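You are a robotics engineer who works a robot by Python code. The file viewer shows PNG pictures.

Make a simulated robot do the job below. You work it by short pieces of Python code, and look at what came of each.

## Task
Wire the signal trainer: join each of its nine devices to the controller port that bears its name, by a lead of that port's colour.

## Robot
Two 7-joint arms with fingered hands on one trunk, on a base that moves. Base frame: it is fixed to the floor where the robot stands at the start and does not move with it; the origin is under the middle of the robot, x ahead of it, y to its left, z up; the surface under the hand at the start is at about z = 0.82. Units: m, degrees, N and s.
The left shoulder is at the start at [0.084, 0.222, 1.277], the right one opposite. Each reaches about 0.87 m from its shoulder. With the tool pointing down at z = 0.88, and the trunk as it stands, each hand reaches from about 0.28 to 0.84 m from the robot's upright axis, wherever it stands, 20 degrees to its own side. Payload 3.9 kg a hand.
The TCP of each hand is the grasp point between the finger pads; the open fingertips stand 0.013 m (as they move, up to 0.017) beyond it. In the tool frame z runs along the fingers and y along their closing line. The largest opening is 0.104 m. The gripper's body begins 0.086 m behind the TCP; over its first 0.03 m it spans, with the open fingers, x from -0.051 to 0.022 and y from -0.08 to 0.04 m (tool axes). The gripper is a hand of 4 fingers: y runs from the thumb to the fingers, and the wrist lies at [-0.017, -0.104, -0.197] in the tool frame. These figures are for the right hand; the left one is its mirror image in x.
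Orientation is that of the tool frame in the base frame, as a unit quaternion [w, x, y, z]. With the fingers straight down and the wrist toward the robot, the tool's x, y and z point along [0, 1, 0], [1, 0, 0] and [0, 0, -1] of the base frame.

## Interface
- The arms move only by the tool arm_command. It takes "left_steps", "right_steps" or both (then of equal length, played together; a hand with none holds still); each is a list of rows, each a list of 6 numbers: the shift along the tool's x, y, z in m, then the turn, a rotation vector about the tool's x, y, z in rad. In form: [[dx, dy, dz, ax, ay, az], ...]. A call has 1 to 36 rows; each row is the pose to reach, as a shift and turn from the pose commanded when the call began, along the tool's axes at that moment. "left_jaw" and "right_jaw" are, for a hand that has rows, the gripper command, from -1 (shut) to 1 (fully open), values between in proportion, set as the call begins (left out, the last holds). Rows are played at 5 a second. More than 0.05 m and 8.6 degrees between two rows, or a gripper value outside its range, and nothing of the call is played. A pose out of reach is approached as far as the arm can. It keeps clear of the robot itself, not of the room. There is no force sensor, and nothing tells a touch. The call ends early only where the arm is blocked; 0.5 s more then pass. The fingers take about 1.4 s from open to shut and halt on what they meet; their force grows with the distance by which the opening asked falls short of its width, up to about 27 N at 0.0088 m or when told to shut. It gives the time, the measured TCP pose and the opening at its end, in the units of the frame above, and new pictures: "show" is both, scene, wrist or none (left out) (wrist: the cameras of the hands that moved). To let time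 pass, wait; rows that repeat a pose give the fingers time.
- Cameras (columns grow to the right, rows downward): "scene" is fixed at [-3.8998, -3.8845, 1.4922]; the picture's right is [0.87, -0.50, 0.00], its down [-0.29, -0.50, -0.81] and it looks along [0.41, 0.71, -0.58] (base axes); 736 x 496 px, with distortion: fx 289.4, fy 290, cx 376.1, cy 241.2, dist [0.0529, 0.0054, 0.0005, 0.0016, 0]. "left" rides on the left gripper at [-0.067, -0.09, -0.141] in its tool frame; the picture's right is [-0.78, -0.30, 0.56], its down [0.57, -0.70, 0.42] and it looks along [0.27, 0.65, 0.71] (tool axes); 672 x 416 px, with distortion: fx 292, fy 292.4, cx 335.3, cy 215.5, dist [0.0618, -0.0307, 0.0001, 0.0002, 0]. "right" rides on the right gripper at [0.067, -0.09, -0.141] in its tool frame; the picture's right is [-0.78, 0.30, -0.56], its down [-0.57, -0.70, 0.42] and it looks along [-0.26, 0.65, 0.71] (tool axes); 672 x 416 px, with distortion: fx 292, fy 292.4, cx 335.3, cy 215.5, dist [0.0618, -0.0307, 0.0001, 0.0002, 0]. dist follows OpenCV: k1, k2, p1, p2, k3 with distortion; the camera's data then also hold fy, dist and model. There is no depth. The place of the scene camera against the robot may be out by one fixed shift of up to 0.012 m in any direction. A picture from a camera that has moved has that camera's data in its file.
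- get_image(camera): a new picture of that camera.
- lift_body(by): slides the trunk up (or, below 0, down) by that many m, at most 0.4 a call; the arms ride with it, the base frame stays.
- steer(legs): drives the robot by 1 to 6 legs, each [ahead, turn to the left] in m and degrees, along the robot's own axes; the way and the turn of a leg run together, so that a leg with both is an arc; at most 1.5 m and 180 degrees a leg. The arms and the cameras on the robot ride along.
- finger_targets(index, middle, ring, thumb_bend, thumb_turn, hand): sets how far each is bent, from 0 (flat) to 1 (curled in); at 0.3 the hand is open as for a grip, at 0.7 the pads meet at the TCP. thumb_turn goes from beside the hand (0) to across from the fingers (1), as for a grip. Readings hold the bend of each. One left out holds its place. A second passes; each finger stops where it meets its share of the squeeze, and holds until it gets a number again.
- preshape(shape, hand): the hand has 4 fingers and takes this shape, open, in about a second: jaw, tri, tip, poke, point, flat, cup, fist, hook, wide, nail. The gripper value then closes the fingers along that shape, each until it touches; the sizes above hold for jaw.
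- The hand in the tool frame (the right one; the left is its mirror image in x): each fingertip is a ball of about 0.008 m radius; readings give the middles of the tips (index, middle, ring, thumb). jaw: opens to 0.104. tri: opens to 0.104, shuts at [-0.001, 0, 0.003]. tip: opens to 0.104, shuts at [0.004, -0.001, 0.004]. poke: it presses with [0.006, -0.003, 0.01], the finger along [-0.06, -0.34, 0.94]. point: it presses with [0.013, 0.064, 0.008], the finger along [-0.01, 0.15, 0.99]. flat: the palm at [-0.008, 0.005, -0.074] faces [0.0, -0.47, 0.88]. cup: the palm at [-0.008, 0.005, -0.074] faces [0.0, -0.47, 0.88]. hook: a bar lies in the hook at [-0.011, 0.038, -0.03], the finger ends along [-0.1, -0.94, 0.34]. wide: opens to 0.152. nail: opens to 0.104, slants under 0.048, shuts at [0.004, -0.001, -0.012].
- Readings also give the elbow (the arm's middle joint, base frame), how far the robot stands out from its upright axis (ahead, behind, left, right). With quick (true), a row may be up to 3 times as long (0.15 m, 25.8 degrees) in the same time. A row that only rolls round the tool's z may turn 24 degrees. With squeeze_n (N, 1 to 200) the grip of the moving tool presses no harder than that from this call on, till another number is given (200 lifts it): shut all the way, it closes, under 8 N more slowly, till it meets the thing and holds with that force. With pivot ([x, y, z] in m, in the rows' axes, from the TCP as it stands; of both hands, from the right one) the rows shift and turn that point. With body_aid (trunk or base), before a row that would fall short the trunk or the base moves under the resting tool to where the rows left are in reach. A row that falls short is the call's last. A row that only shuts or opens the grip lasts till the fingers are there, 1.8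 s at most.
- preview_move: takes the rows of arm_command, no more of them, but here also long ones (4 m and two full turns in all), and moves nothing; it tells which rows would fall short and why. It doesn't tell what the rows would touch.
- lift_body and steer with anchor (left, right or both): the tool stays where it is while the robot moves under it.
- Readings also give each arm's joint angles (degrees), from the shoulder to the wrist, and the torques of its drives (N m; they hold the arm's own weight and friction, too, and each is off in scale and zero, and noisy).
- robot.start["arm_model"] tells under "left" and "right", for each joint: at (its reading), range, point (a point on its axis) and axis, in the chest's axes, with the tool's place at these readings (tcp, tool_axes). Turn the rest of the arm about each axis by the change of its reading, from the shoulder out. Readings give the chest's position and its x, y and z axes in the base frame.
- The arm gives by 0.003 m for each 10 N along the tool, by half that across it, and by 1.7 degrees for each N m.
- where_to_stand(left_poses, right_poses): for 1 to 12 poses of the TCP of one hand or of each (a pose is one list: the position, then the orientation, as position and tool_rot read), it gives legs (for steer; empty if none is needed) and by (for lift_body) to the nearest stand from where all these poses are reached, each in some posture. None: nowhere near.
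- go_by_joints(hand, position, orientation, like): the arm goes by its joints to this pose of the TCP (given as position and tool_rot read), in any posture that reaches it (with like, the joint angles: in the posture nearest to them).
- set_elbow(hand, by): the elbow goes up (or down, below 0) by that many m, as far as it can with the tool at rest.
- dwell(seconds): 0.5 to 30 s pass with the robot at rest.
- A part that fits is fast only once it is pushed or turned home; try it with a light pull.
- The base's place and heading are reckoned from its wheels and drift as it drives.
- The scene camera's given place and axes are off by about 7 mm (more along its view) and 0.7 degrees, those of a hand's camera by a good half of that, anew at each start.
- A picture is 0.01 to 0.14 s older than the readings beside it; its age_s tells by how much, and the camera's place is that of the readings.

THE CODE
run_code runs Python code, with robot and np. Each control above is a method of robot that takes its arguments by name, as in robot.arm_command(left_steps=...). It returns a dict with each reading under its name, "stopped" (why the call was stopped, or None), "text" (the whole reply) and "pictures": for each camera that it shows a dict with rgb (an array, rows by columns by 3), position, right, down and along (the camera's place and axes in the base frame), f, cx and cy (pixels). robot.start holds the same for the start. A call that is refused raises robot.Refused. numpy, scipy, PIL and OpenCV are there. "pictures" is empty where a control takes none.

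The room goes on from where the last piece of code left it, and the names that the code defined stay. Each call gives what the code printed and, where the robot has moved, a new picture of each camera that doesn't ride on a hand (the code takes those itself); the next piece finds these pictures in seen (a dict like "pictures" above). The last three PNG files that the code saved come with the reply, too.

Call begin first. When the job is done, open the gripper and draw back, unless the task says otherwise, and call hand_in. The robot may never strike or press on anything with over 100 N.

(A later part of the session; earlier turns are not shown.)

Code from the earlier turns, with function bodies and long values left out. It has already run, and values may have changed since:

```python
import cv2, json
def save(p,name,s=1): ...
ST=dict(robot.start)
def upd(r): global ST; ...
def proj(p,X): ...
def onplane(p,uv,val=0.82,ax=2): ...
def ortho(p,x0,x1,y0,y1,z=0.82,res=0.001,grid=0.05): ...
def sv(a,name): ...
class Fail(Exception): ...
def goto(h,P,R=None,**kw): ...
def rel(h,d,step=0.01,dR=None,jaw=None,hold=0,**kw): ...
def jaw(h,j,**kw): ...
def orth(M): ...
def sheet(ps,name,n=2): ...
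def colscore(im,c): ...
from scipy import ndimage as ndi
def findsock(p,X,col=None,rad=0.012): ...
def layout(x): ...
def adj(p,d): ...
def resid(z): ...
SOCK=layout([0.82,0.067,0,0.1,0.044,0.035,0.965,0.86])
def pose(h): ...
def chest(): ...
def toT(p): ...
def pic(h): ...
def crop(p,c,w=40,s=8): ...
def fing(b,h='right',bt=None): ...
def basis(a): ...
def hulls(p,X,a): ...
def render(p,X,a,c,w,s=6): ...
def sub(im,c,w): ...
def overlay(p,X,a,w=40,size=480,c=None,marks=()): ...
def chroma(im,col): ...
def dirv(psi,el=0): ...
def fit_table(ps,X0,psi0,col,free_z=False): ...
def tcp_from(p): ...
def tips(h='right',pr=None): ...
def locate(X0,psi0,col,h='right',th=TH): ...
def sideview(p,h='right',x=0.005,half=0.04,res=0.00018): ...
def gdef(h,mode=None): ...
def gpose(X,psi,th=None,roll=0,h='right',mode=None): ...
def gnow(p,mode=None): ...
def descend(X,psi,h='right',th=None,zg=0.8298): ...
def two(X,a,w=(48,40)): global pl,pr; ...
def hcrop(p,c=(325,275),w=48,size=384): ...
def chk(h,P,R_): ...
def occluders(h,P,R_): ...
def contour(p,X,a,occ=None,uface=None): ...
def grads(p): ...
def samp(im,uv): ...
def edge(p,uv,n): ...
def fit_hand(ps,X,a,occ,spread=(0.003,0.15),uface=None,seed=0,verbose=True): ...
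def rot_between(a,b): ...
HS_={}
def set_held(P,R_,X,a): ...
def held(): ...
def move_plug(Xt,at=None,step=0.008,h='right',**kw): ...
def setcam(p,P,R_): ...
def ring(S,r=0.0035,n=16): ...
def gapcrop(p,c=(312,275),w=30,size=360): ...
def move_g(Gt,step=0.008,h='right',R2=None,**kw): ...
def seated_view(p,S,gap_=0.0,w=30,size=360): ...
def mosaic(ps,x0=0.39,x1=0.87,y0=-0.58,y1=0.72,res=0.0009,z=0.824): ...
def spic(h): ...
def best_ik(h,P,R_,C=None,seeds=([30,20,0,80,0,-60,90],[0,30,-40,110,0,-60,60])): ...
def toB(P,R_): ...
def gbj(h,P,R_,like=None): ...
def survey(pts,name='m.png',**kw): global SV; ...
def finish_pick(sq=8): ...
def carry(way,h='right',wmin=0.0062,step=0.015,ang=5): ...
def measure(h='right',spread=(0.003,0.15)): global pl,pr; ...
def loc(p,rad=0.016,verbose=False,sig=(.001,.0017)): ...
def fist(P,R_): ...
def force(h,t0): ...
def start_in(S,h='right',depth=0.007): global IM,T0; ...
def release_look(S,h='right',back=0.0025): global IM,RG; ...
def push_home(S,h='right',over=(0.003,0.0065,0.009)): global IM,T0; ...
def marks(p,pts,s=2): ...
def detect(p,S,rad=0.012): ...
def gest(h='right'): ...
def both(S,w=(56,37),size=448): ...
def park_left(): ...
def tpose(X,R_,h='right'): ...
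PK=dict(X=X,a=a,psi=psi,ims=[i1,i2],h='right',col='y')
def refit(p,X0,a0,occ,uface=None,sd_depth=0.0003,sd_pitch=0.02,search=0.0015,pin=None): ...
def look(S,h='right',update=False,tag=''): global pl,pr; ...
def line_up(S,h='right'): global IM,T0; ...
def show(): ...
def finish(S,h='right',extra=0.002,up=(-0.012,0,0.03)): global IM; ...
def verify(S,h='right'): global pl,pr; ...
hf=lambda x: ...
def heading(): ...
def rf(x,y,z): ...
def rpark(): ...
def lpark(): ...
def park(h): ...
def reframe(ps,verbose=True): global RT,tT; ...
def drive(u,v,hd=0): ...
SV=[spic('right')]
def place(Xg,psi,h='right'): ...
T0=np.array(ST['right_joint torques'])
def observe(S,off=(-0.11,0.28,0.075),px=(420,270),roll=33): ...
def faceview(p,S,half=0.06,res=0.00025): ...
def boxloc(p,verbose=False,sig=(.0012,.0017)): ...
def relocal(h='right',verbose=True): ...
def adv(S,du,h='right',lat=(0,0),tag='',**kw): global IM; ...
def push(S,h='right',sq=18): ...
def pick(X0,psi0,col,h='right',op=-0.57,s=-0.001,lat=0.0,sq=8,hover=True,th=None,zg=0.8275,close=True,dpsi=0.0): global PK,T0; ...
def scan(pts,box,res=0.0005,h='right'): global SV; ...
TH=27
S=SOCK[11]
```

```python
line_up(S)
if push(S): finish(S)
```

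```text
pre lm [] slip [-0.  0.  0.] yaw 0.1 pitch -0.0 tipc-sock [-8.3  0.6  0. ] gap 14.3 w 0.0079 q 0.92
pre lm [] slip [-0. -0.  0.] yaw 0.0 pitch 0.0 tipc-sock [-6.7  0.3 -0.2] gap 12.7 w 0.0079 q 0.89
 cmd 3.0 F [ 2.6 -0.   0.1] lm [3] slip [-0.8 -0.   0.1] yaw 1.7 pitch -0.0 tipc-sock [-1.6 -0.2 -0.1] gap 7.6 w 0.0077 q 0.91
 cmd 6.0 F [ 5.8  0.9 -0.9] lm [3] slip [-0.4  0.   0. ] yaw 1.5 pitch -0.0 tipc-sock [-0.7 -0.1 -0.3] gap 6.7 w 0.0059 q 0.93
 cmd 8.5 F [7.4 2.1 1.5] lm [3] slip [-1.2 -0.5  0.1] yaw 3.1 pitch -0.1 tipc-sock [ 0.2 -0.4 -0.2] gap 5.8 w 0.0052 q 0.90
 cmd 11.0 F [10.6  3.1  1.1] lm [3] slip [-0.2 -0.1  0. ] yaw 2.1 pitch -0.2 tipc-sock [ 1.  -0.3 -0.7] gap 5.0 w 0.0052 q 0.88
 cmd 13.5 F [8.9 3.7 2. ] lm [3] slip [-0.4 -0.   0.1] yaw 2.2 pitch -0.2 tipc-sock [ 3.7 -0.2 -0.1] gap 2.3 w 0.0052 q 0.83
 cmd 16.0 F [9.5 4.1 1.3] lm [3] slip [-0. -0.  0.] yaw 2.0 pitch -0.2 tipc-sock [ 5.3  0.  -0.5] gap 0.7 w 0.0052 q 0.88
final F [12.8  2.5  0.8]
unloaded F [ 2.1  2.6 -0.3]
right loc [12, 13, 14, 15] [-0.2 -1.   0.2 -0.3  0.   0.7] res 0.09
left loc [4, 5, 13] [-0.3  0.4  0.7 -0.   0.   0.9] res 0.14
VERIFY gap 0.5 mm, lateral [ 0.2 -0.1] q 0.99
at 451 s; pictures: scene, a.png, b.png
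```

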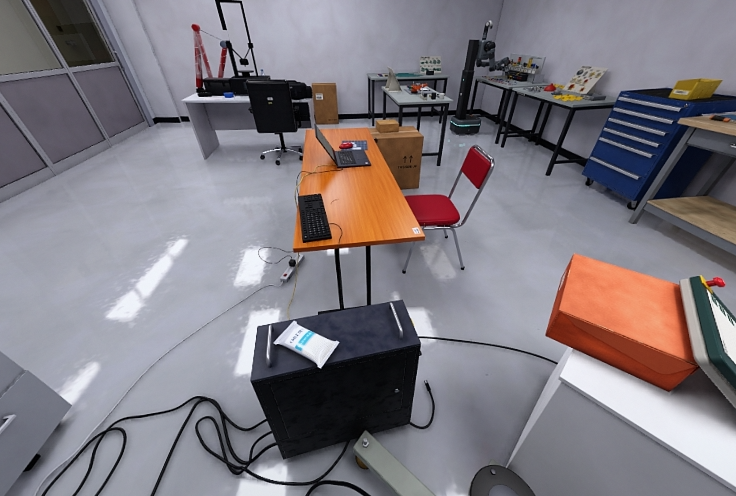

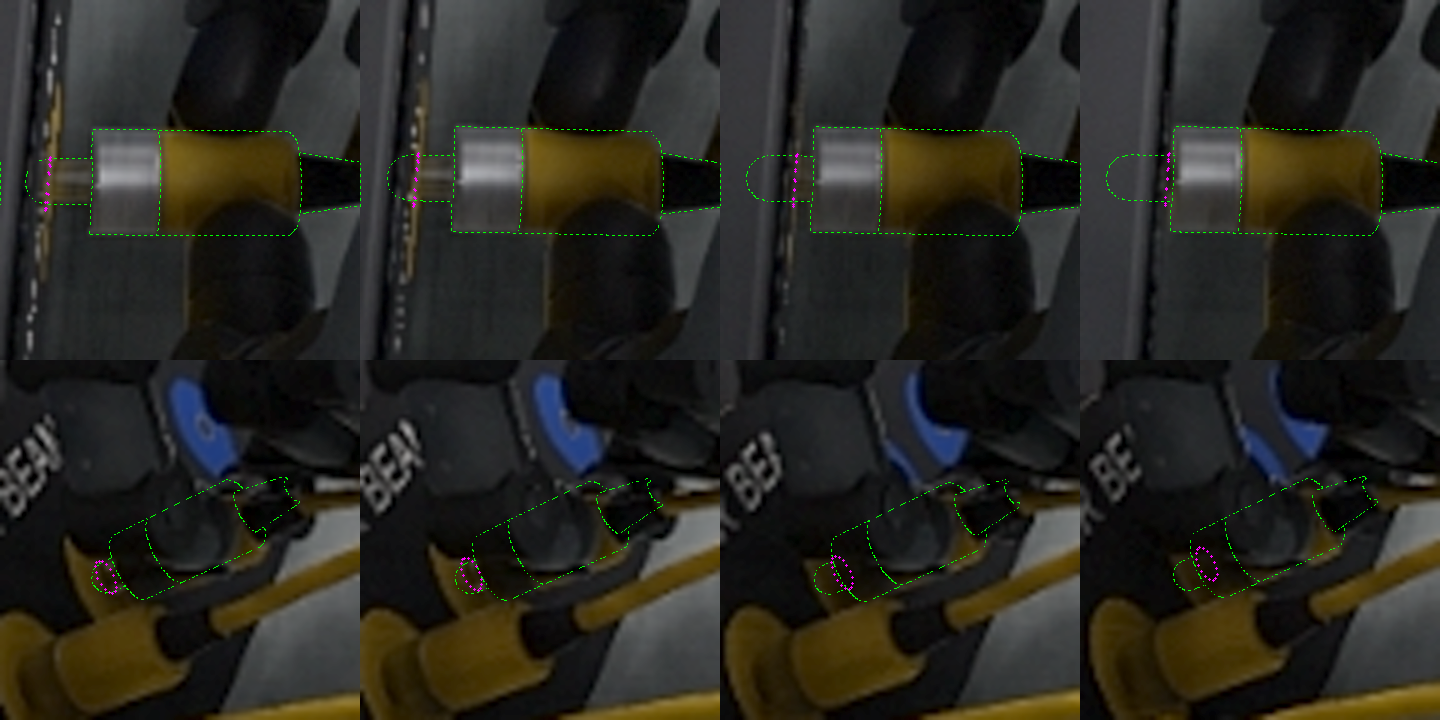

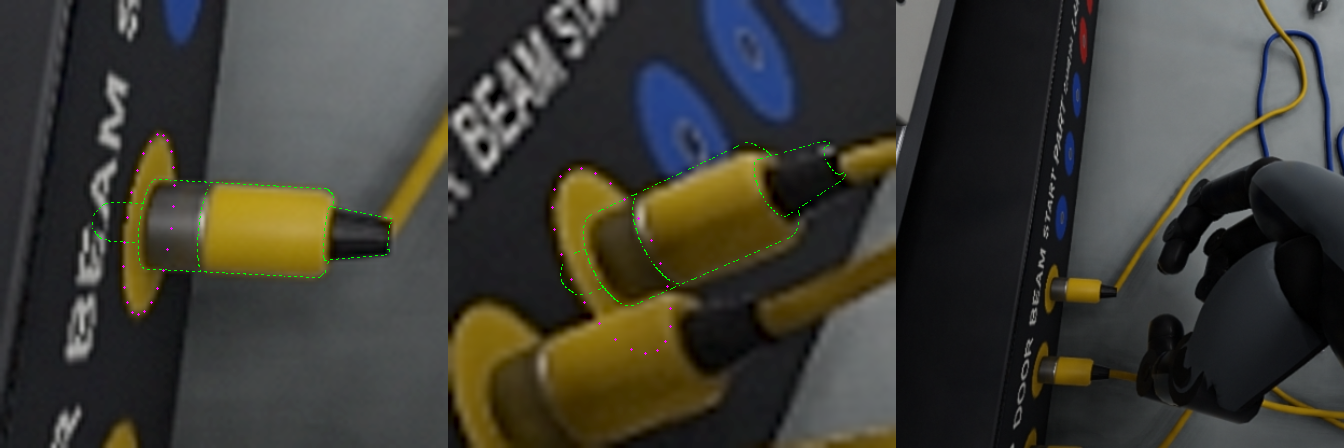

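```python
rel('right',[-0.04,0,0.03],step=0.03); a0=spic('left'); park('left')
scan([([0.70,0.05,0.97],50),([0.62,0.05,0.94],90),([0.56,0.12,0.93],90),([0.55,-0.05,0.95],90),([0.58,-0.2,0.95],90)],(0.42,0.87,-0.3,0.42)); print(ST['right_joint angles'])
```

```text
off target (np.float64(0.11285315338384087), np.float64(0.27925019579381505)) [0.5576 0.0596 0.9228] [-34.2, 9.1, -29.8, 143.8, -18.0, -76.0, 35.6] time: 461.7
left_position: [0.8247, 0.2581, 1.0498]
left_tool_rot: [0.074, 0.821, 0.555, -0.11]
left_width: 0.0002
left_shape: fist
left_bend: [0.99, 1.0, 1.0, 0.85, 0.84]
left_fingertips: [[-0.0082, -0.0056, -0.0548], [0.011, -0.0062, -0.0557], [0.0298, -0.0105, -0.0618], [-0.0213, 0.0164, -0.0179]
Traceback (most recent call last):
  File "code76", line 3, in <module>
    scan([([0.70,0.05,0.97],50),([0.62,0.05,0.94],90),([0.56,0.12,0.93],90),([0.55,-0.05,0.95],90),([0.58,-0.2,0.95],90)],(0.42,0.87,-0.3,0.42)); print(ST['right_joint angles'])
    ~~~~^^^^^^^^^^^^^^^^^^^^^^^^^^^^^^^^^^^^^^^^^^^^^^^^^^^^^^^^^^^^^^^^^^^^^^^^^^^^^^^^^^^^^^^^^^^^^^^^^^^^^^^^^^^^^^^^^^^^^^^^^^^^^^^^^^^^^^^^
  File "code72", line 33, in scan
    goto(h,*gpose(w[0],w[1],w[2] if len(w)>2 else 10,0,h),step=0.04,ang=8); SV.append(spic(h))
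    ~~~~^^^^^^^^^^^^^^^^^^^^^^^^^^^^^^^^^^^^^^^^^^^^^^^^^^^^^^^^^^^^^^^^^^
  File "code7", line 28, in goto
    def goto(h,P,R=None,**kw): return path(h,[(P,pose(h)[1] if R is None else R)],**kw)
                                      ~~~~^^^^^^^^^^^^^^^^^^^^^^^^^^^^^^^^^^^^^^^^^^^^^
  File "code7", line 26, in path
    if e[0]>tol or e[1]>3: print('off target',e,pose(h)[0],ST[h+'_joint angles'],r['text'][:300]); raise Fail('off')
                                                                                                   ^^^^^^^^^^^^^^^^^
Fail: off
at 462 s; pictures: scene
```

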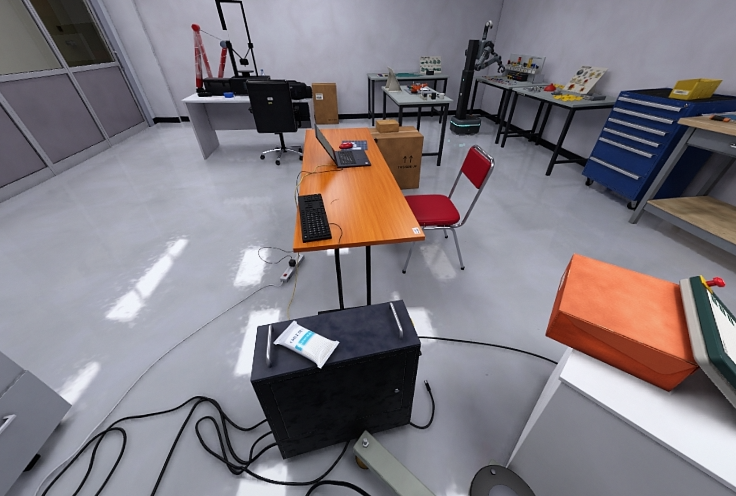

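```python
S0=list(SV); r=upd(robot.lift_body(by=0.06)); print(chest()[0]); goto('left',*lpark())
scan([([0.59,-0.05,0.95],90),([0.58,-0.2,0.95],90)],(0.42,0.87,-0.3,0.42)); SV=S0+SV; sv(mosaic(SV,0.42,0.87,-0.3,0.42,0.0005),'m.png')
```

```text
[0.2029 0.2301 1.3315]
at 467 s; pictures: scene, m.png
```

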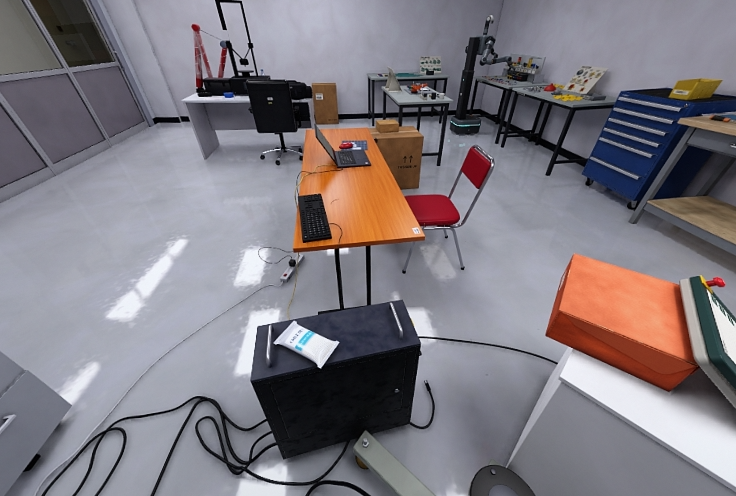

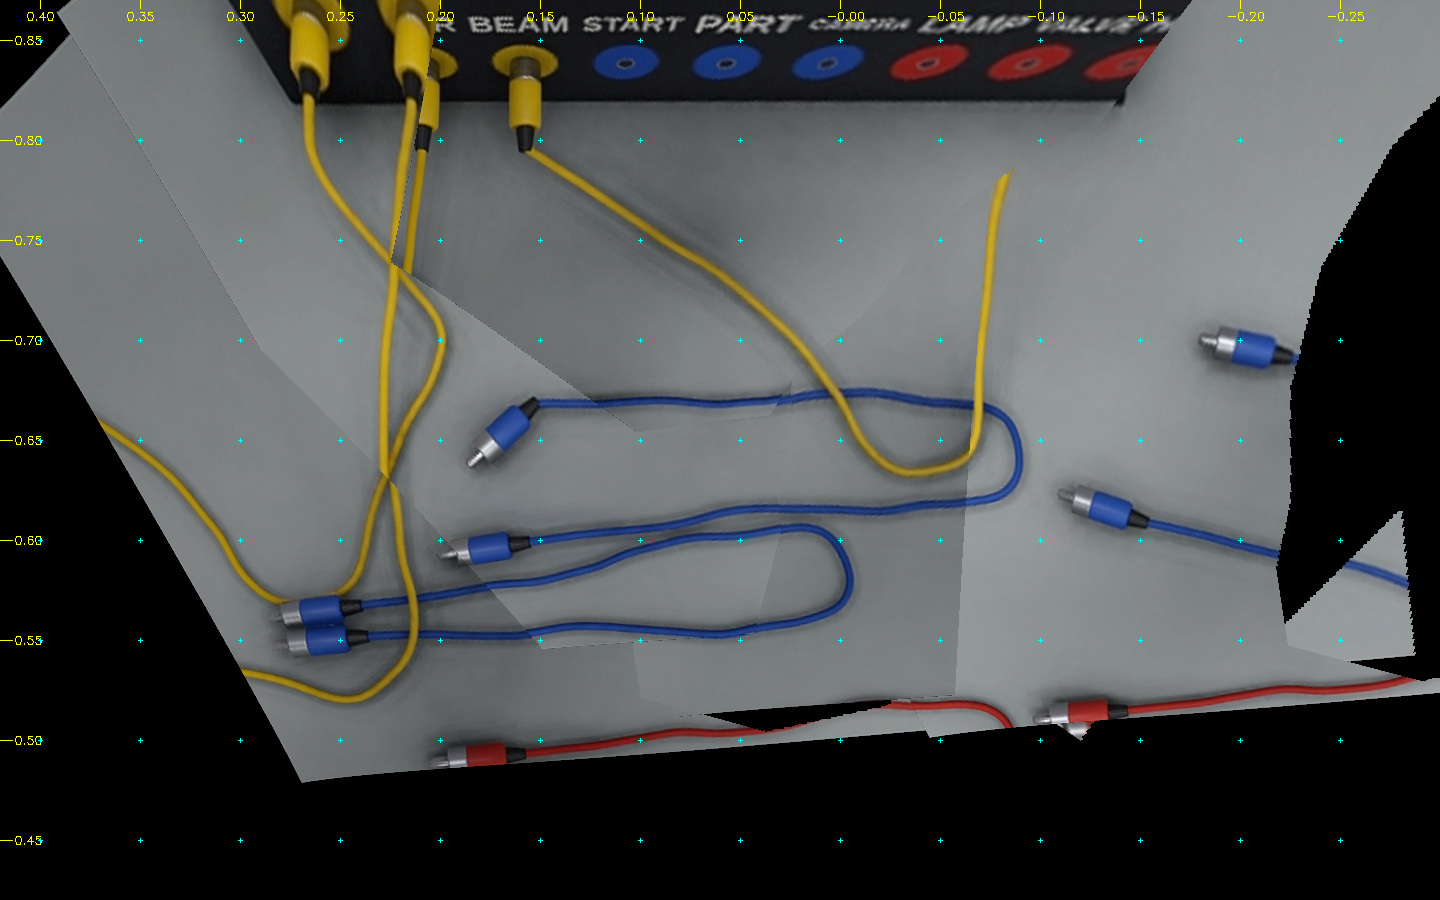

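```python
def fit_table(ps,X0,psi0,col,free_z=False):
    X0=np.array([X0[0],X0[1],X0[2] if len(X0)>2 else 0.827]); 
    p=ps[0]; im=ortho(p,X0[0]-.03,X0[0]+.03,X0[1]-.03,X0[1]+.03,X0[2],0.0005,0)
    m=ndi.binary_opening(chroma(im,col)>0.3,cv2.getStructuringElement(cv2.MORPH_ELLIPSE,(19,19))); lab,k=ndi.label(m)
    cs=[np.array(ndi.center_of_mass(lab==i)) for i in range(1,k+1)]
    if not cs: raise Fail('no plug seen')
    c=min(cs,key=lambda c:np.hypot(*(c-60))); X0[:2]+=0.03-c*0.0005
    c=np.round(proj(p,X0)).astype(int); sc=292/np.linalg.norm(p['position']-X0); w=int(sc*0.022)+3
    ch=chroma(sub(p['rgb'],c,w),col); top=np.median(ch[w-2:w+3,w-2:w+3]); ch=np.clip(ch/top,0,1); k=int(sc*0.008)|1
    keep=ndi.binary_dilation(ndi.binary_opening(ch>0.5,cv2.getStructuringElement(cv2.MORPH_ELLIPSE,(k,k))),iterations=3); ch=ch*keep
    def un(x): return X0+np.array([x[0],x[1],0])*1e-3, dirv(psi0+x[2]*3)
    def res(x,sg):
        X,a=un(x); lab=render(p,X,a,c,w,4); m=cv2.resize((lab==3).astype(np.float32),(2*w,2*w),interpolation=cv2.INTER_AREA)
        return cv2.GaussianBlur(cv2.GaussianBlur(m,(0,0),0.8)-ch.astype(np.float32),(0,0),sg).ravel()
    x=np.zeros(3)
    for sg in (2.0,1.0,0.5):
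        for it in range(6):
            r0=res(x,sg); J=np.array([(res(x+d,sg)-res(x-d,sg))/0.6 for d in np.eye(3)*0.3]).T
            dx=-np.linalg.solve(J.T@J+1e-3*np.eye(3),J.T@r0); x+=np.clip(dx,-3,3)
            if np.abs(dx).max()<0.03: break
    X,a=un(x)
    try:  # refine the heading on the outline of the whole plug
        X2,a2,q=refit(p,X,a,None,search=0.0008); ps2=np.degrees(np.arctan2(a2[1],a2[0])); p1=np.degrees(np.arctan2(a[1],a[0]))
        if q>0.6 and np.linalg.norm(X2-X)<0.002 and abs((ps2-p1+180)%360-180)<8: a=dirv(ps2)
    except Exception as e: pass
    psi=np.degrees(np.arctan2(a[1],a[0])); psi=psi0+(psi-psi0+180)%360-180
    return X,a,psi
goto('right',*gpose([0.60,0.10,0.92],97),step=0.04,ang=8)
pick((0.596,0.175),97,'b',op=-0.6,lat=-0.0015)
```

```text
plug at [0.598  0.1744 0.8268] psi 98.8
  z 0.8275 read 0.8317 F [ 1.3  0.4 -4.3]
down [-22.  13. -34. 109.  -0. -46.  45.]
width 0.0063 0.0042 [0.0082, 0.0067, -0.011] [-0.0002, -0.0171, -0.013]
at 476 s; pictures: scene, a.png
```

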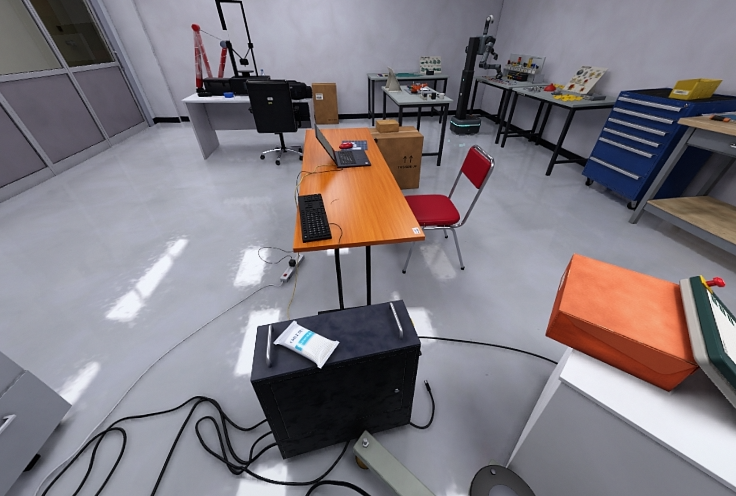

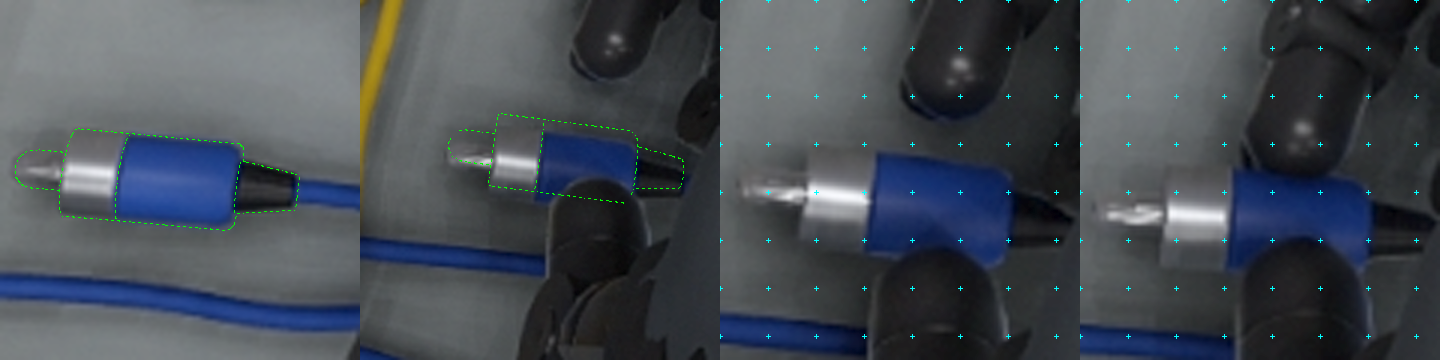

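```python
def pick(X0,psi0,col,h='right',op=-0.57,s=-0.001,lat=0.0,sq=8,hover=True,th=None,zg=0.8275,close=True,dpsi=0.0):
    global PK,T0
    th=TH if th is None else th
    if ST[h+'_shape']!='nail': upd(robot.preshape(shape='nail',hand=h))
    a=dirv(psi0)
    if hover: goto(h,*gpose(np.array([X0[0],X0[1],0.872])-0.04*a,psi0+dpsi,th,0,h),jaw=op)
    else: jaw(h,op)
    p=loc(pic(h)); X,a,psi=fit_table([p],(X0[0],X0[1],0.8268),psi0,col); ims=[overlay(p,X,a,45,360)]
    HS_['P'],HS_['R']=tcp_from(p); R2=gpose(X,psi+dpsi,th,0,h)[1]; n=np.array([-a[1],a[0],0])
    Gt=X+a*s+n*lat
    move_g([Gt[0],Gt[1],0.846],0.015,h,R2)
    p=loc(pic(h)); P,R_=tcp_from(p); HS_['P']=(HS_['P']+P)/2; p=setcam(p,HS_['P'],HS_['R'])
    X2,a2,q=refit(p,X,a,occluders(h,HS_['P'],HS_['R']),search=0.0012); X2=onplane(p,proj(p,X2),0.8268)
    if np.linalg.norm(X2-X)<0.0035 and q>0.6: Gt=Gt+(X2-X); print(' 2nd fit',((X2-X)*1000).round(1)); X=X2
    else: print('second fit differs',X2-X,q)
    ims.append(overlay(p,X,a,60,360,(325 if h=='right' else 347,290))); print('plug at',X,'psi %.1f'%psi)
    move_g([Gt[0],Gt[1],0.837],0.006,h); T0=np.array(ST[h+'_joint torques']); z_=zg
    for k in range(3):
        move_g([Gt[0],Gt[1],z_],0.004,h); F=force(h,T0); zr=(pose(h)[0]+pose(h)[1]@gdef(h)[0])[2]; print('  z',round(z_,4),'read %.4f'%zr,'F',F.round(1))
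        if F[2]<-1.5: break
        z_-=0.0013
    ims.append(hcrop(pic(h),(335,272),45,360)); print('down',np.round(ST[h+'_joint angles']))
    PK=dict(X=X,a=a,psi=psi,ims=ims,h=h,col=col)
    if close: finish_pick(sq)
    else: sheet(ims,'a.png',4)
def place(Xg,psi,h='right'):
    goto(h,*gpose([Xg[0],Xg[1],0.842],psi,None,0,h),step=0.012,ang=5)
    HS_['P'],HS_['R']=tcp_from(loc(pic(h))); move_g([Xg[0],Xg[1],0.8305],0.004,h); jaw(h,-0.55); rel(h,[0,0,0.02],step=0.007)
place((0.630,0.128),92); pick((0.630,0.128),92,'b',op=-0.6)
```

```text
2nd fit [-0.6 -0.2  0. ]
plug at [0.6276 0.13   0.8268] psi 89.4
  z 0.8275 read 0.8297 F [ 0.8 -0.7 -3.5]
down [-21.  12. -29. 108.  -2. -46.  51.]
width 0.012 0.0077 [0.0078, 0.0086, -0.0117] [0.0001, -0.0158, -0.0132]
at 486 s; pictures: scene, a.png
```

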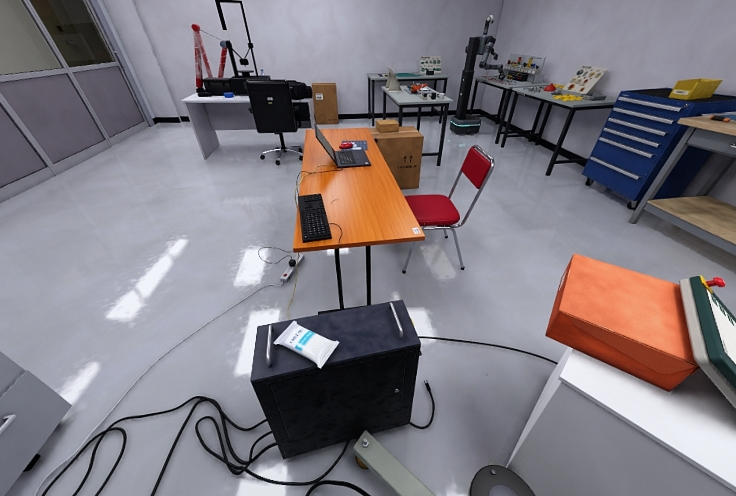

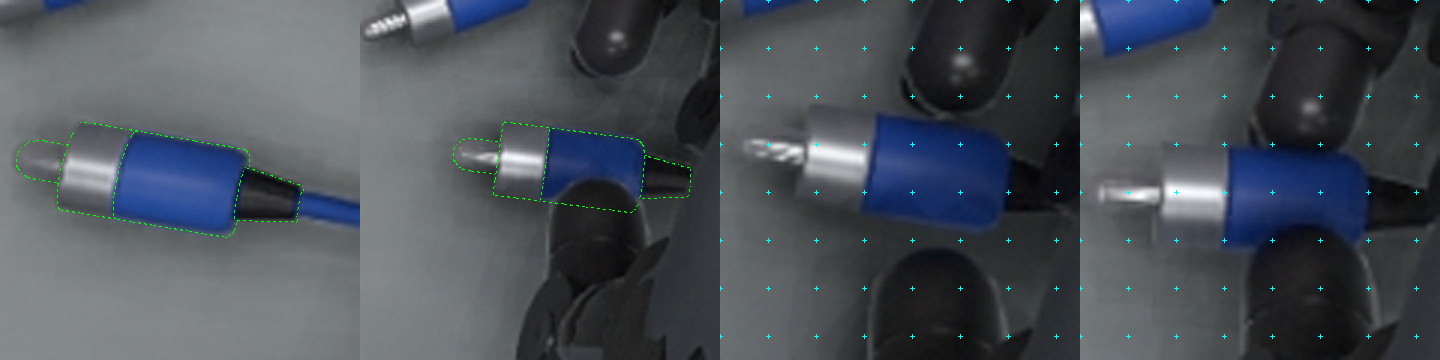

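```python
S=SOCK[12]
if carry([([0.64,0.12,0.90],75,5),([0.70,0.11,0.92],30,20),([0.748,0.111,0.895],0,20),([0.748,0.111,0.866],-3,20)],wmin=0.0055):
    observe(S); measure()
```

```text
[0.64, 0.12, 0.9] 0.0077 [-19  11 -30 118 -10 -64  68]
[0.7, 0.11, 0.92] 0.0077 [  1  13 -33 109  -6 -91 120]
[0.748, 0.111, 0.895] 0.0077 [ 13   6 -34  91  -9 -96 151]
[0.748, 0.111, 0.866] 0.0077 [ 12   6 -34  86  -9 -92 155]
obs [0.7744 0.2458 0.9155] zmin 0.897 umax 0.820 gap 0.081
left [ 24.  18. -17.  63. 117. -64. -96.]
right loc [12, 13, 14, 15] [ 0.9 -0.5 -0.1 -0.6  0.6  1.8] res 0.07
left loc [5, 13, 14] [-0.8 -0.4  0.3  0.3 -0.2  0.4] res 0.11
 plug [0.7509 0.1114 0.8627] yaw 2.3 pitch 3.9 tip [0.7753 0.1124 0.8643] [(177, 202), (92, 102)] rms 0.47 sd [0.0515 0.044  0.0876 0.1682 0.3533]
  in grip (along,side,down) mm [ 2.0821 -1.5514  3.1432] angles [-6.0724 -2.0766]
at 498 s; pictures: scene, c.png, a.png, b.png
```

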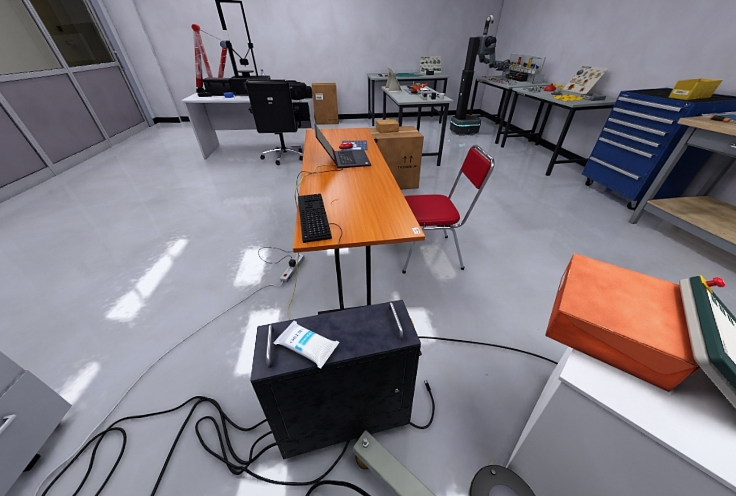

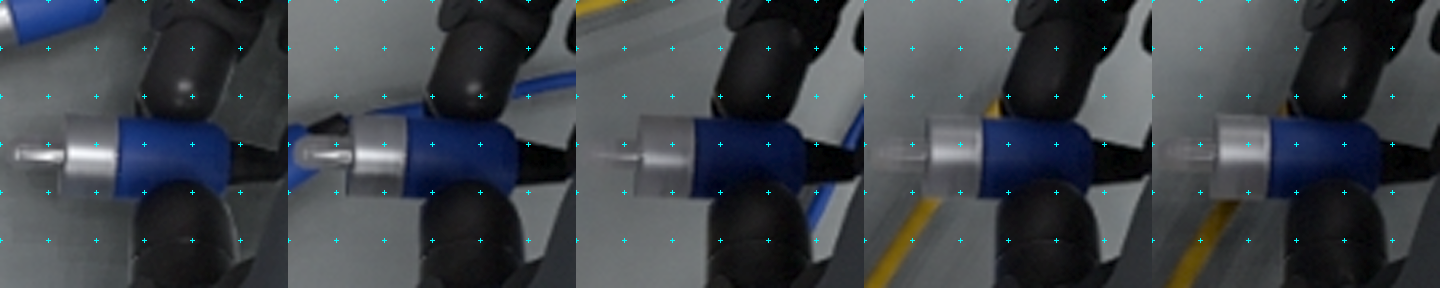

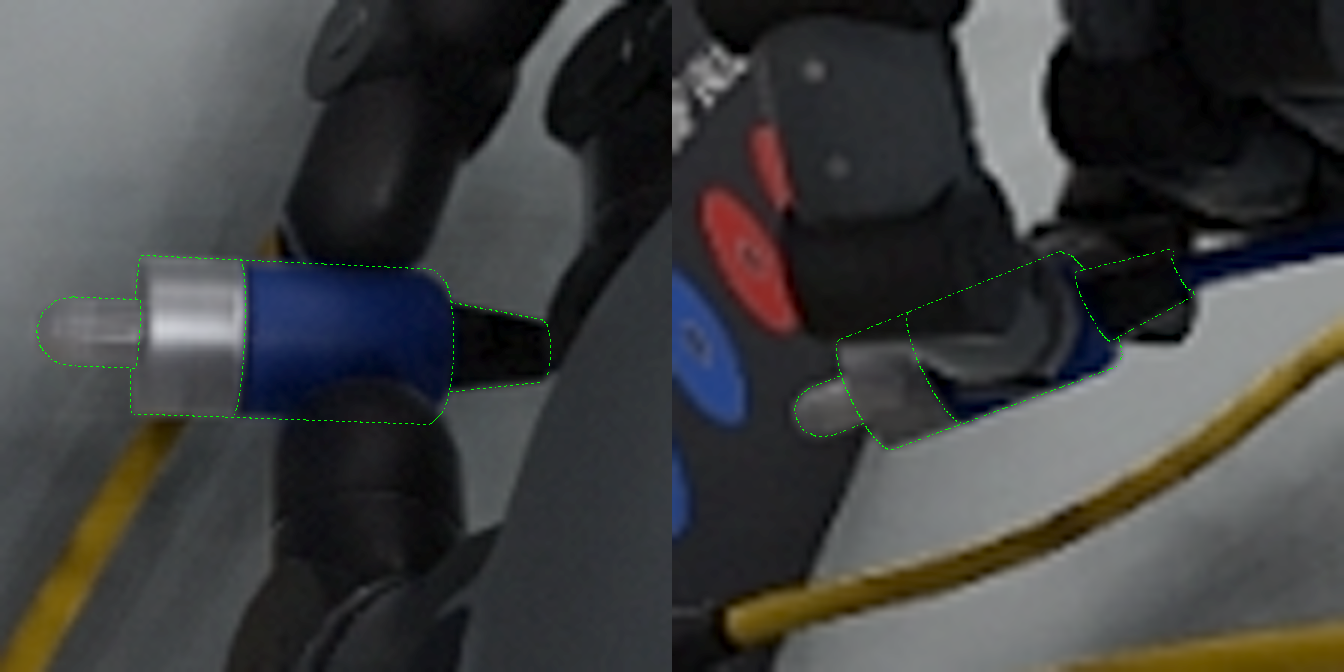

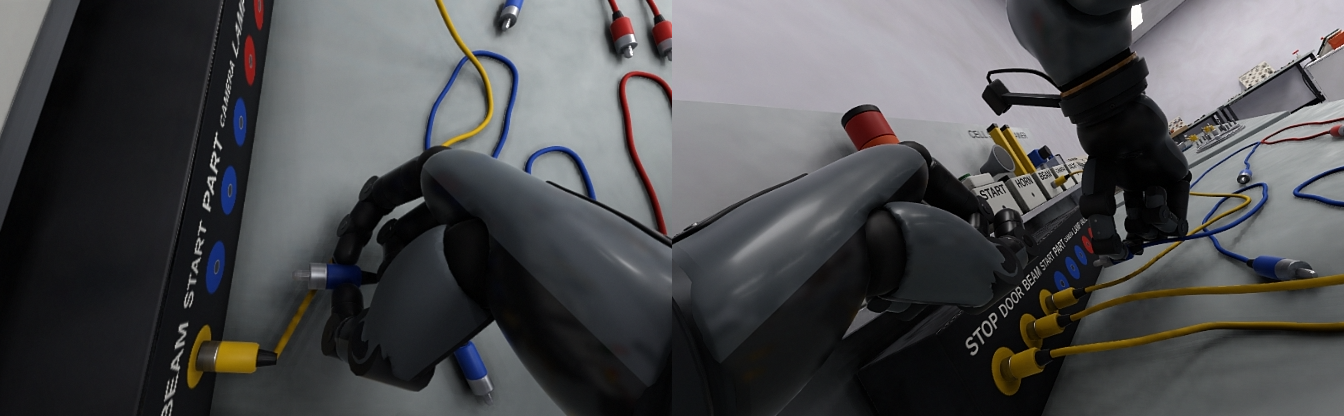

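```python
line_up(S)
if push(S): finish(S)
```

```text
pre lm [4] slip [-0.1  0.   0. ] yaw 0.1 pitch 0.0 tipc-sock [-10.5  -0.4  -0.2] gap 16.5 w 0.0077 q 0.87
 cmd 3.0 F [3.6 1.1 1. ] lm [4] slip [-1.3 -0.2  0.2] yaw 1.0 pitch -0.1 tipc-sock [-2.  -0.1 -0.1] gap 8.0 w 0.0077 q 0.86
 cmd 6.0 F [5.1 1.5 0.9] lm [4] slip [-0.1  0.1  0. ] yaw -0.8 pitch -0.0 tipc-sock [-0.4 -0.2  0. ] gap 6.4 w 0.0068 q 0.91
 cmd 8.5 F [6.4 2.6 2.8] lm [4] slip [-1.  -0.3  0.2] yaw 1.5 pitch -0.2 tipc-sock [0.1 0.2 0.3] gap 5.9 w 0.0056 q 0.90
 cmd 11.0 F [11.4  2.6  0.9] lm [4] slip [-0.8 -0.   0.2] yaw 2.9 pitch -0.3 tipc-sock [0.9 0.1 0.2] gap 5.1 w 0.0052 q 0.79
 cmd 13.5 F [12.8  2.8  1.4] lm [4] slip [-1.1 -0.   0.2] yaw 3.3 pitch -0.3 tipc-sock [1.4 0.2 0.1] gap 4.6 w 0.0052 q 0.79
 cmd 16.0 F [9.6 3.6 1.7] lm [4] slip [-0.  -0.1  0. ] yaw 1.6 pitch -0.2 tipc-sock [5.1 0.2 0.2] gap 0.9 w 0.0052 q 0.71
final F [14.1  4.4  1.2]
unloaded F [1.3 2.  0.8]
right loc [4, 13] [ 0.5 -0.   0.4 -2.1 -0.5  0.4] res 0.07
left loc [5, 14] [-1.6 -0.4  0.5  0.5 -1.1  0.2] res 0.06
VERIFY gap 0.5 mm, lateral [-0. -0.] q 0.94
at 511 s; pictures: scene, a.png, b.png
```

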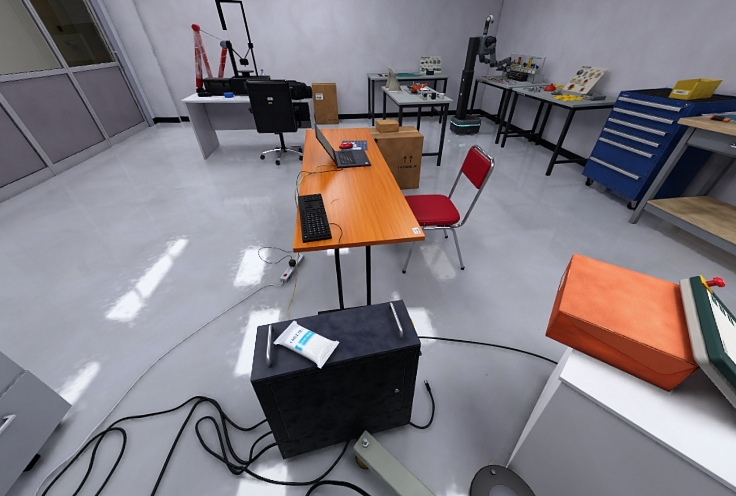

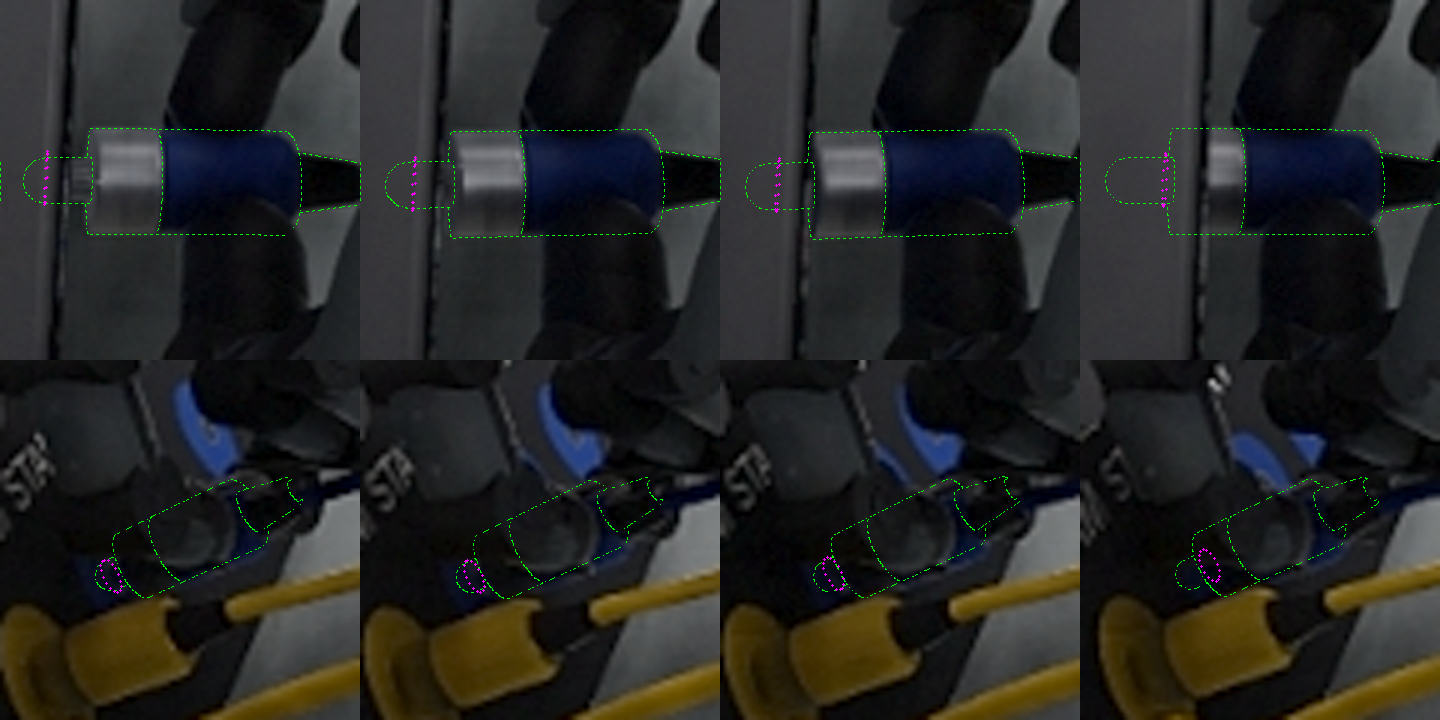

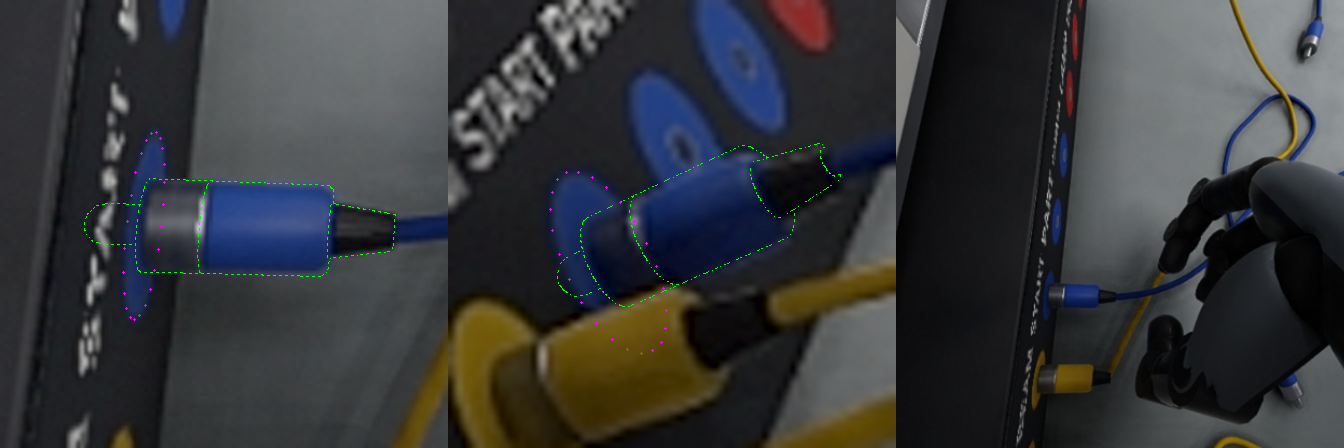

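```python
rel('right',[-0.04,0,0.03],step=0.03); park('left')
scan([([0.68,0.02,0.96],60),([0.62,0.05,0.94],90),([0.58,0.17,0.92],90),([0.54,0.19,0.89],90,20)],(0.42,0.87,-0.2,0.5)); print(ST['right_joint angles'])
```

```text
[-8.0, 39.9, -63.7, 123.8, -22.7, -64.6, 96.8]
at 522 s; pictures: scene, m.png
```

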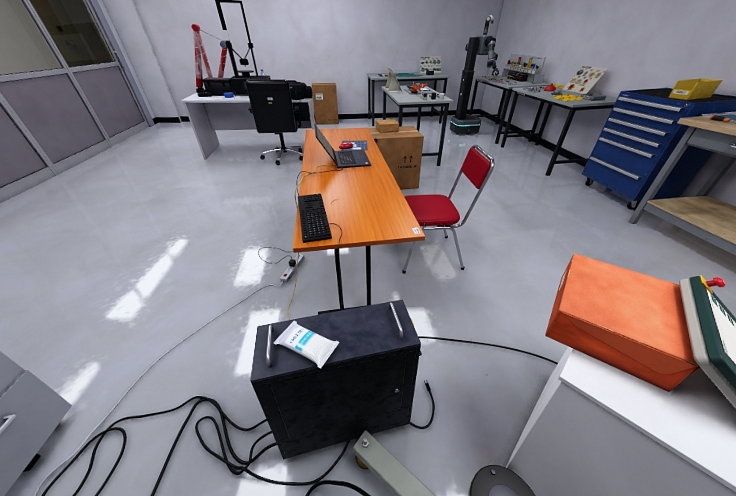

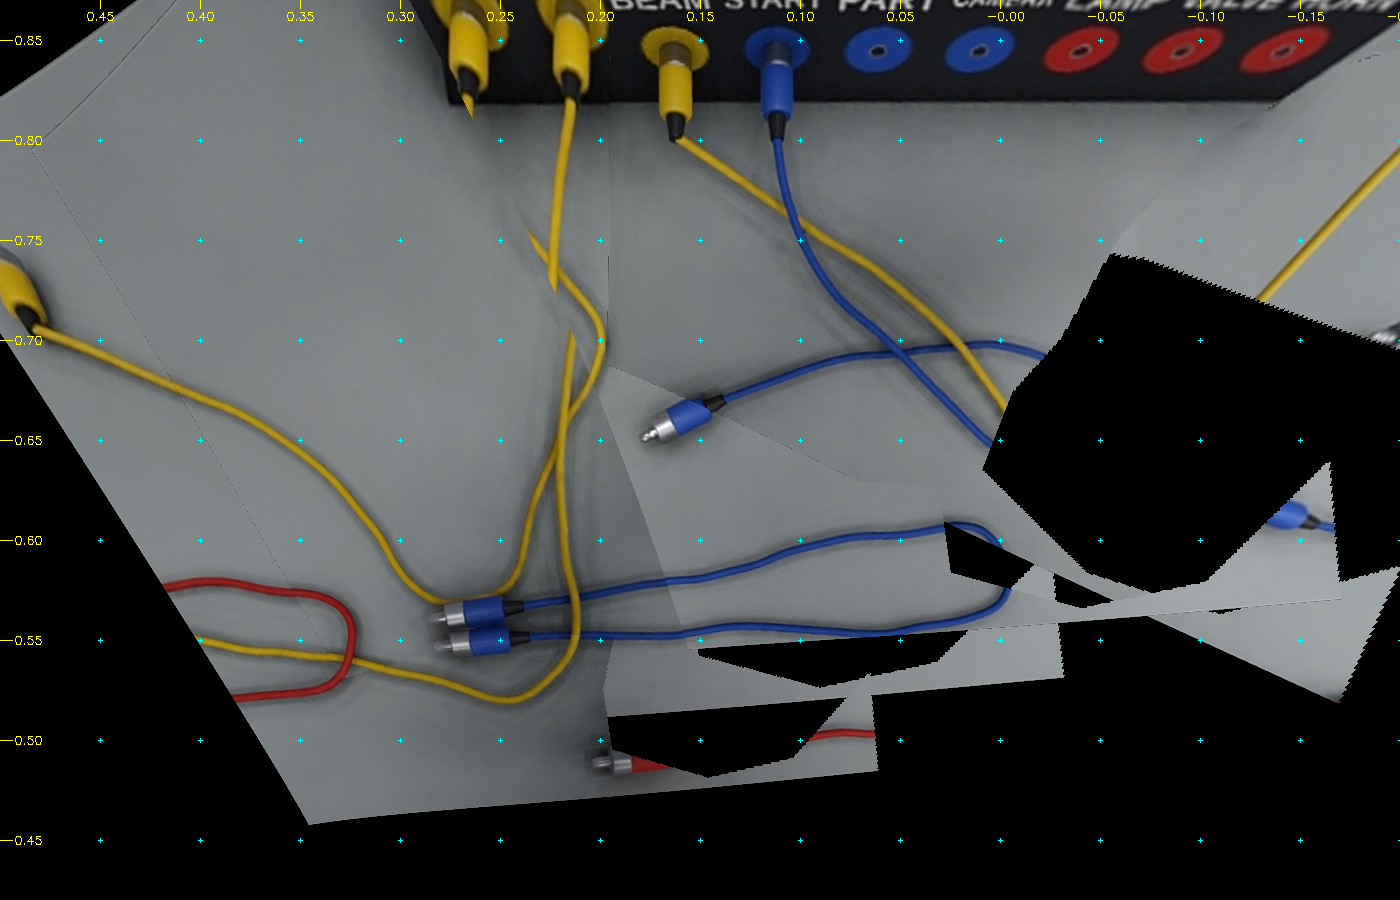

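```python
def touch_down(Gt,h='right',zg=0.8275):
    global T0
    move_g([Gt[0],Gt[1],0.837],0.006,h); T0=np.array(ST[h+'_joint torques']); z_=zg
    for k in range(3):
        move_g([Gt[0],Gt[1],z_],0.004,h); F=force(h,T0); zr=(pose(h)[0]+pose(h)[1]@gdef(h)[0])[2]; print('  z',round(z_,4),'read %.4f'%zr,'F',F.round(1))
        if F[2]<-1.5: break
        z_-=0.0013
    return z_
goto('right',*gpose([0.553,0.15,0.87],90,15),jaw=-0.68); p=loc(pic('right'),verbose=True); HS_['P'],HS_['R']=tcp_from(p)
im=ortho(p,0.52,0.575,0.10,0.20,0.822,0.0005,0); m=chroma(im,'b')>0.3; yy,xx=np.nonzero(m); print(len(yy),0.575-np.median(yy)*0.0005)
uc=0.575-np.median(yy)*0.0005
z_=touch_down([uc,0.15]); i1=hcrop(pic('right'),(335,272),60,480); jaw('right',-1,squeeze_n=12); print(ST['right_width']); i2=hcrop(pic('right'),(335,272),60,480)
move_g([uc,0.15,0.834],0.003); move_g([uc,0.12,0.834],0.006); p=spic('right')
sheet([i1,i2,hcrop(p,(335,272),60,480)],'a.png',3); save(p,'r.png',2)
```

```text
right loc [10, 13, 14, 15, 16, 17] [-0.4 -0.5 -1.1  0.9 -1.3  0.8] res 0.11
1190 0.5535
  z 0.8275 read 0.8294 F [-1.9 -0.8  0.6]
  z 0.8262 read 0.8291 F [-2.6 -0.2 -2.3]
0.0055
at 529 s; pictures: scene, a.png, r.png
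```

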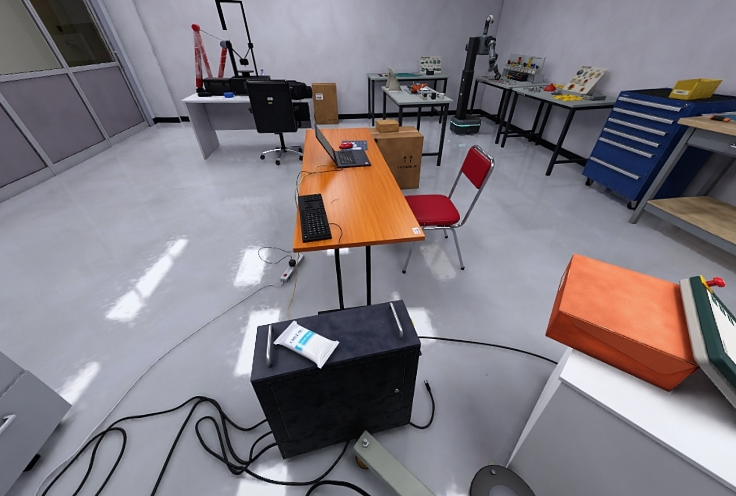

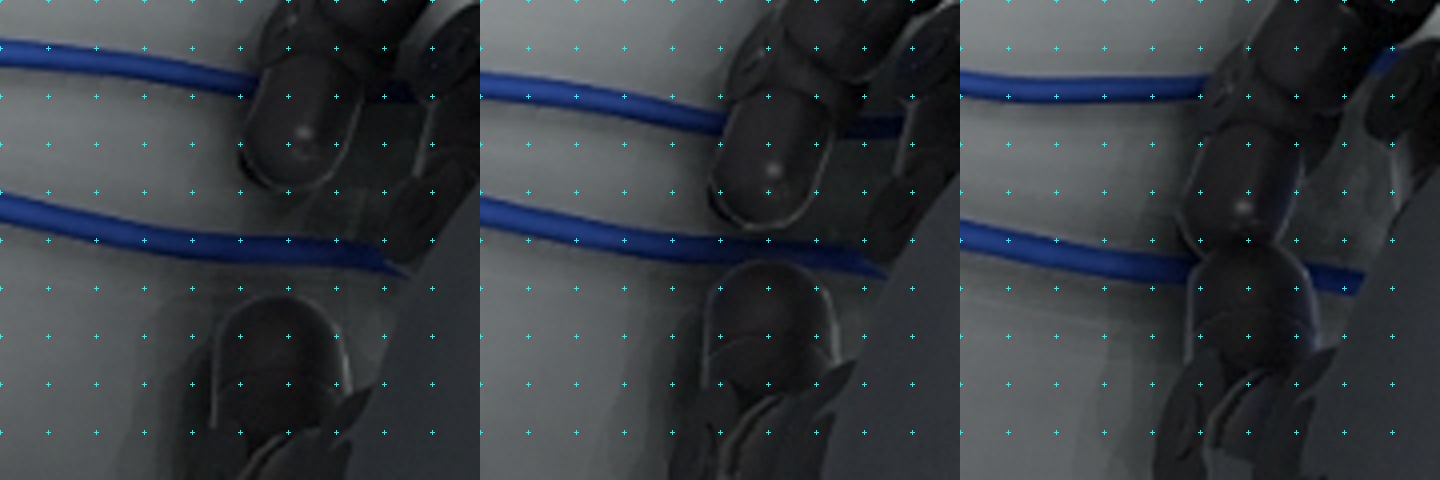

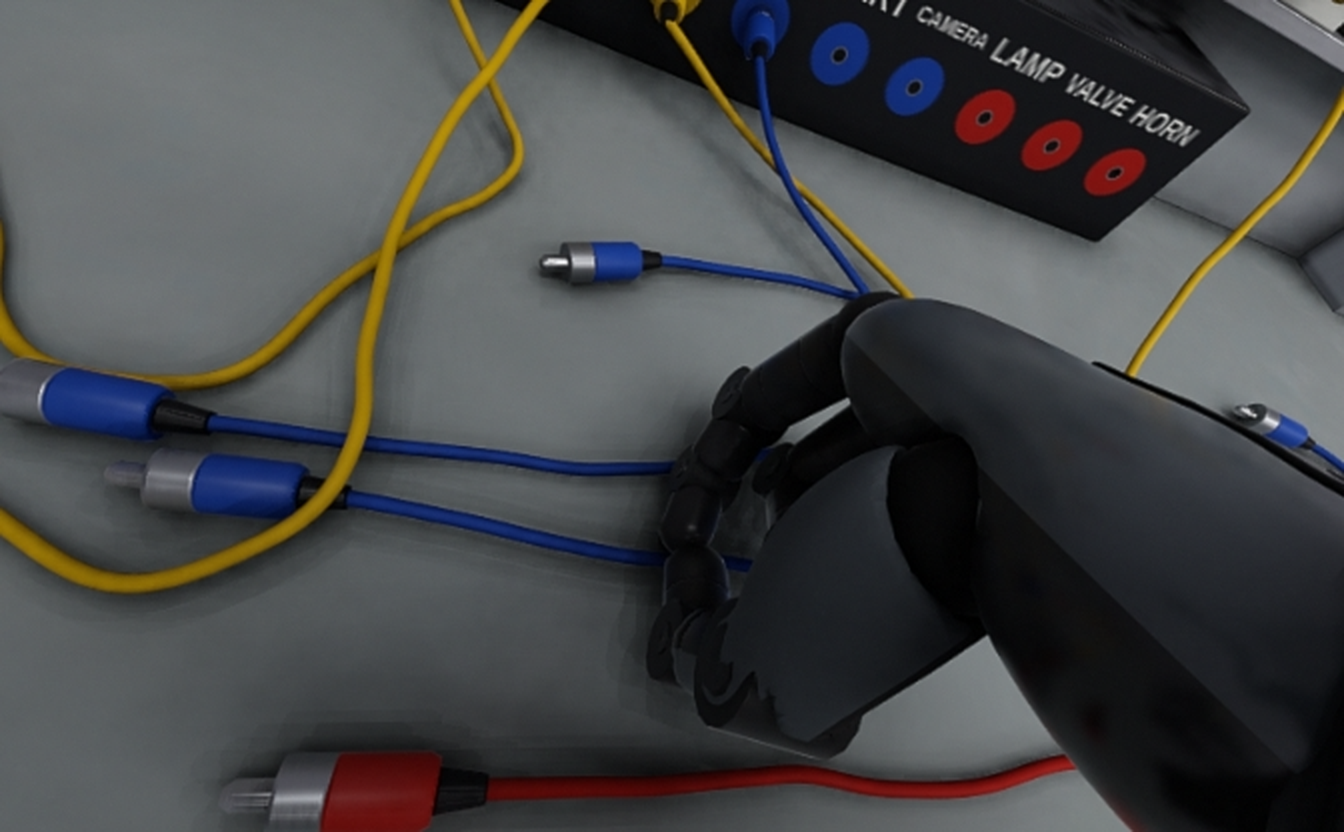

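```python
ims=[]
for v_ in (0.09,0.05,0.02):
    move_g([uc,v_,0.834],0.006); p=spic('right'); ims.append(p['rgb'])
sheet(ims,'a.png')
```

```text
at 534 s; pictures: scene, a.png
```

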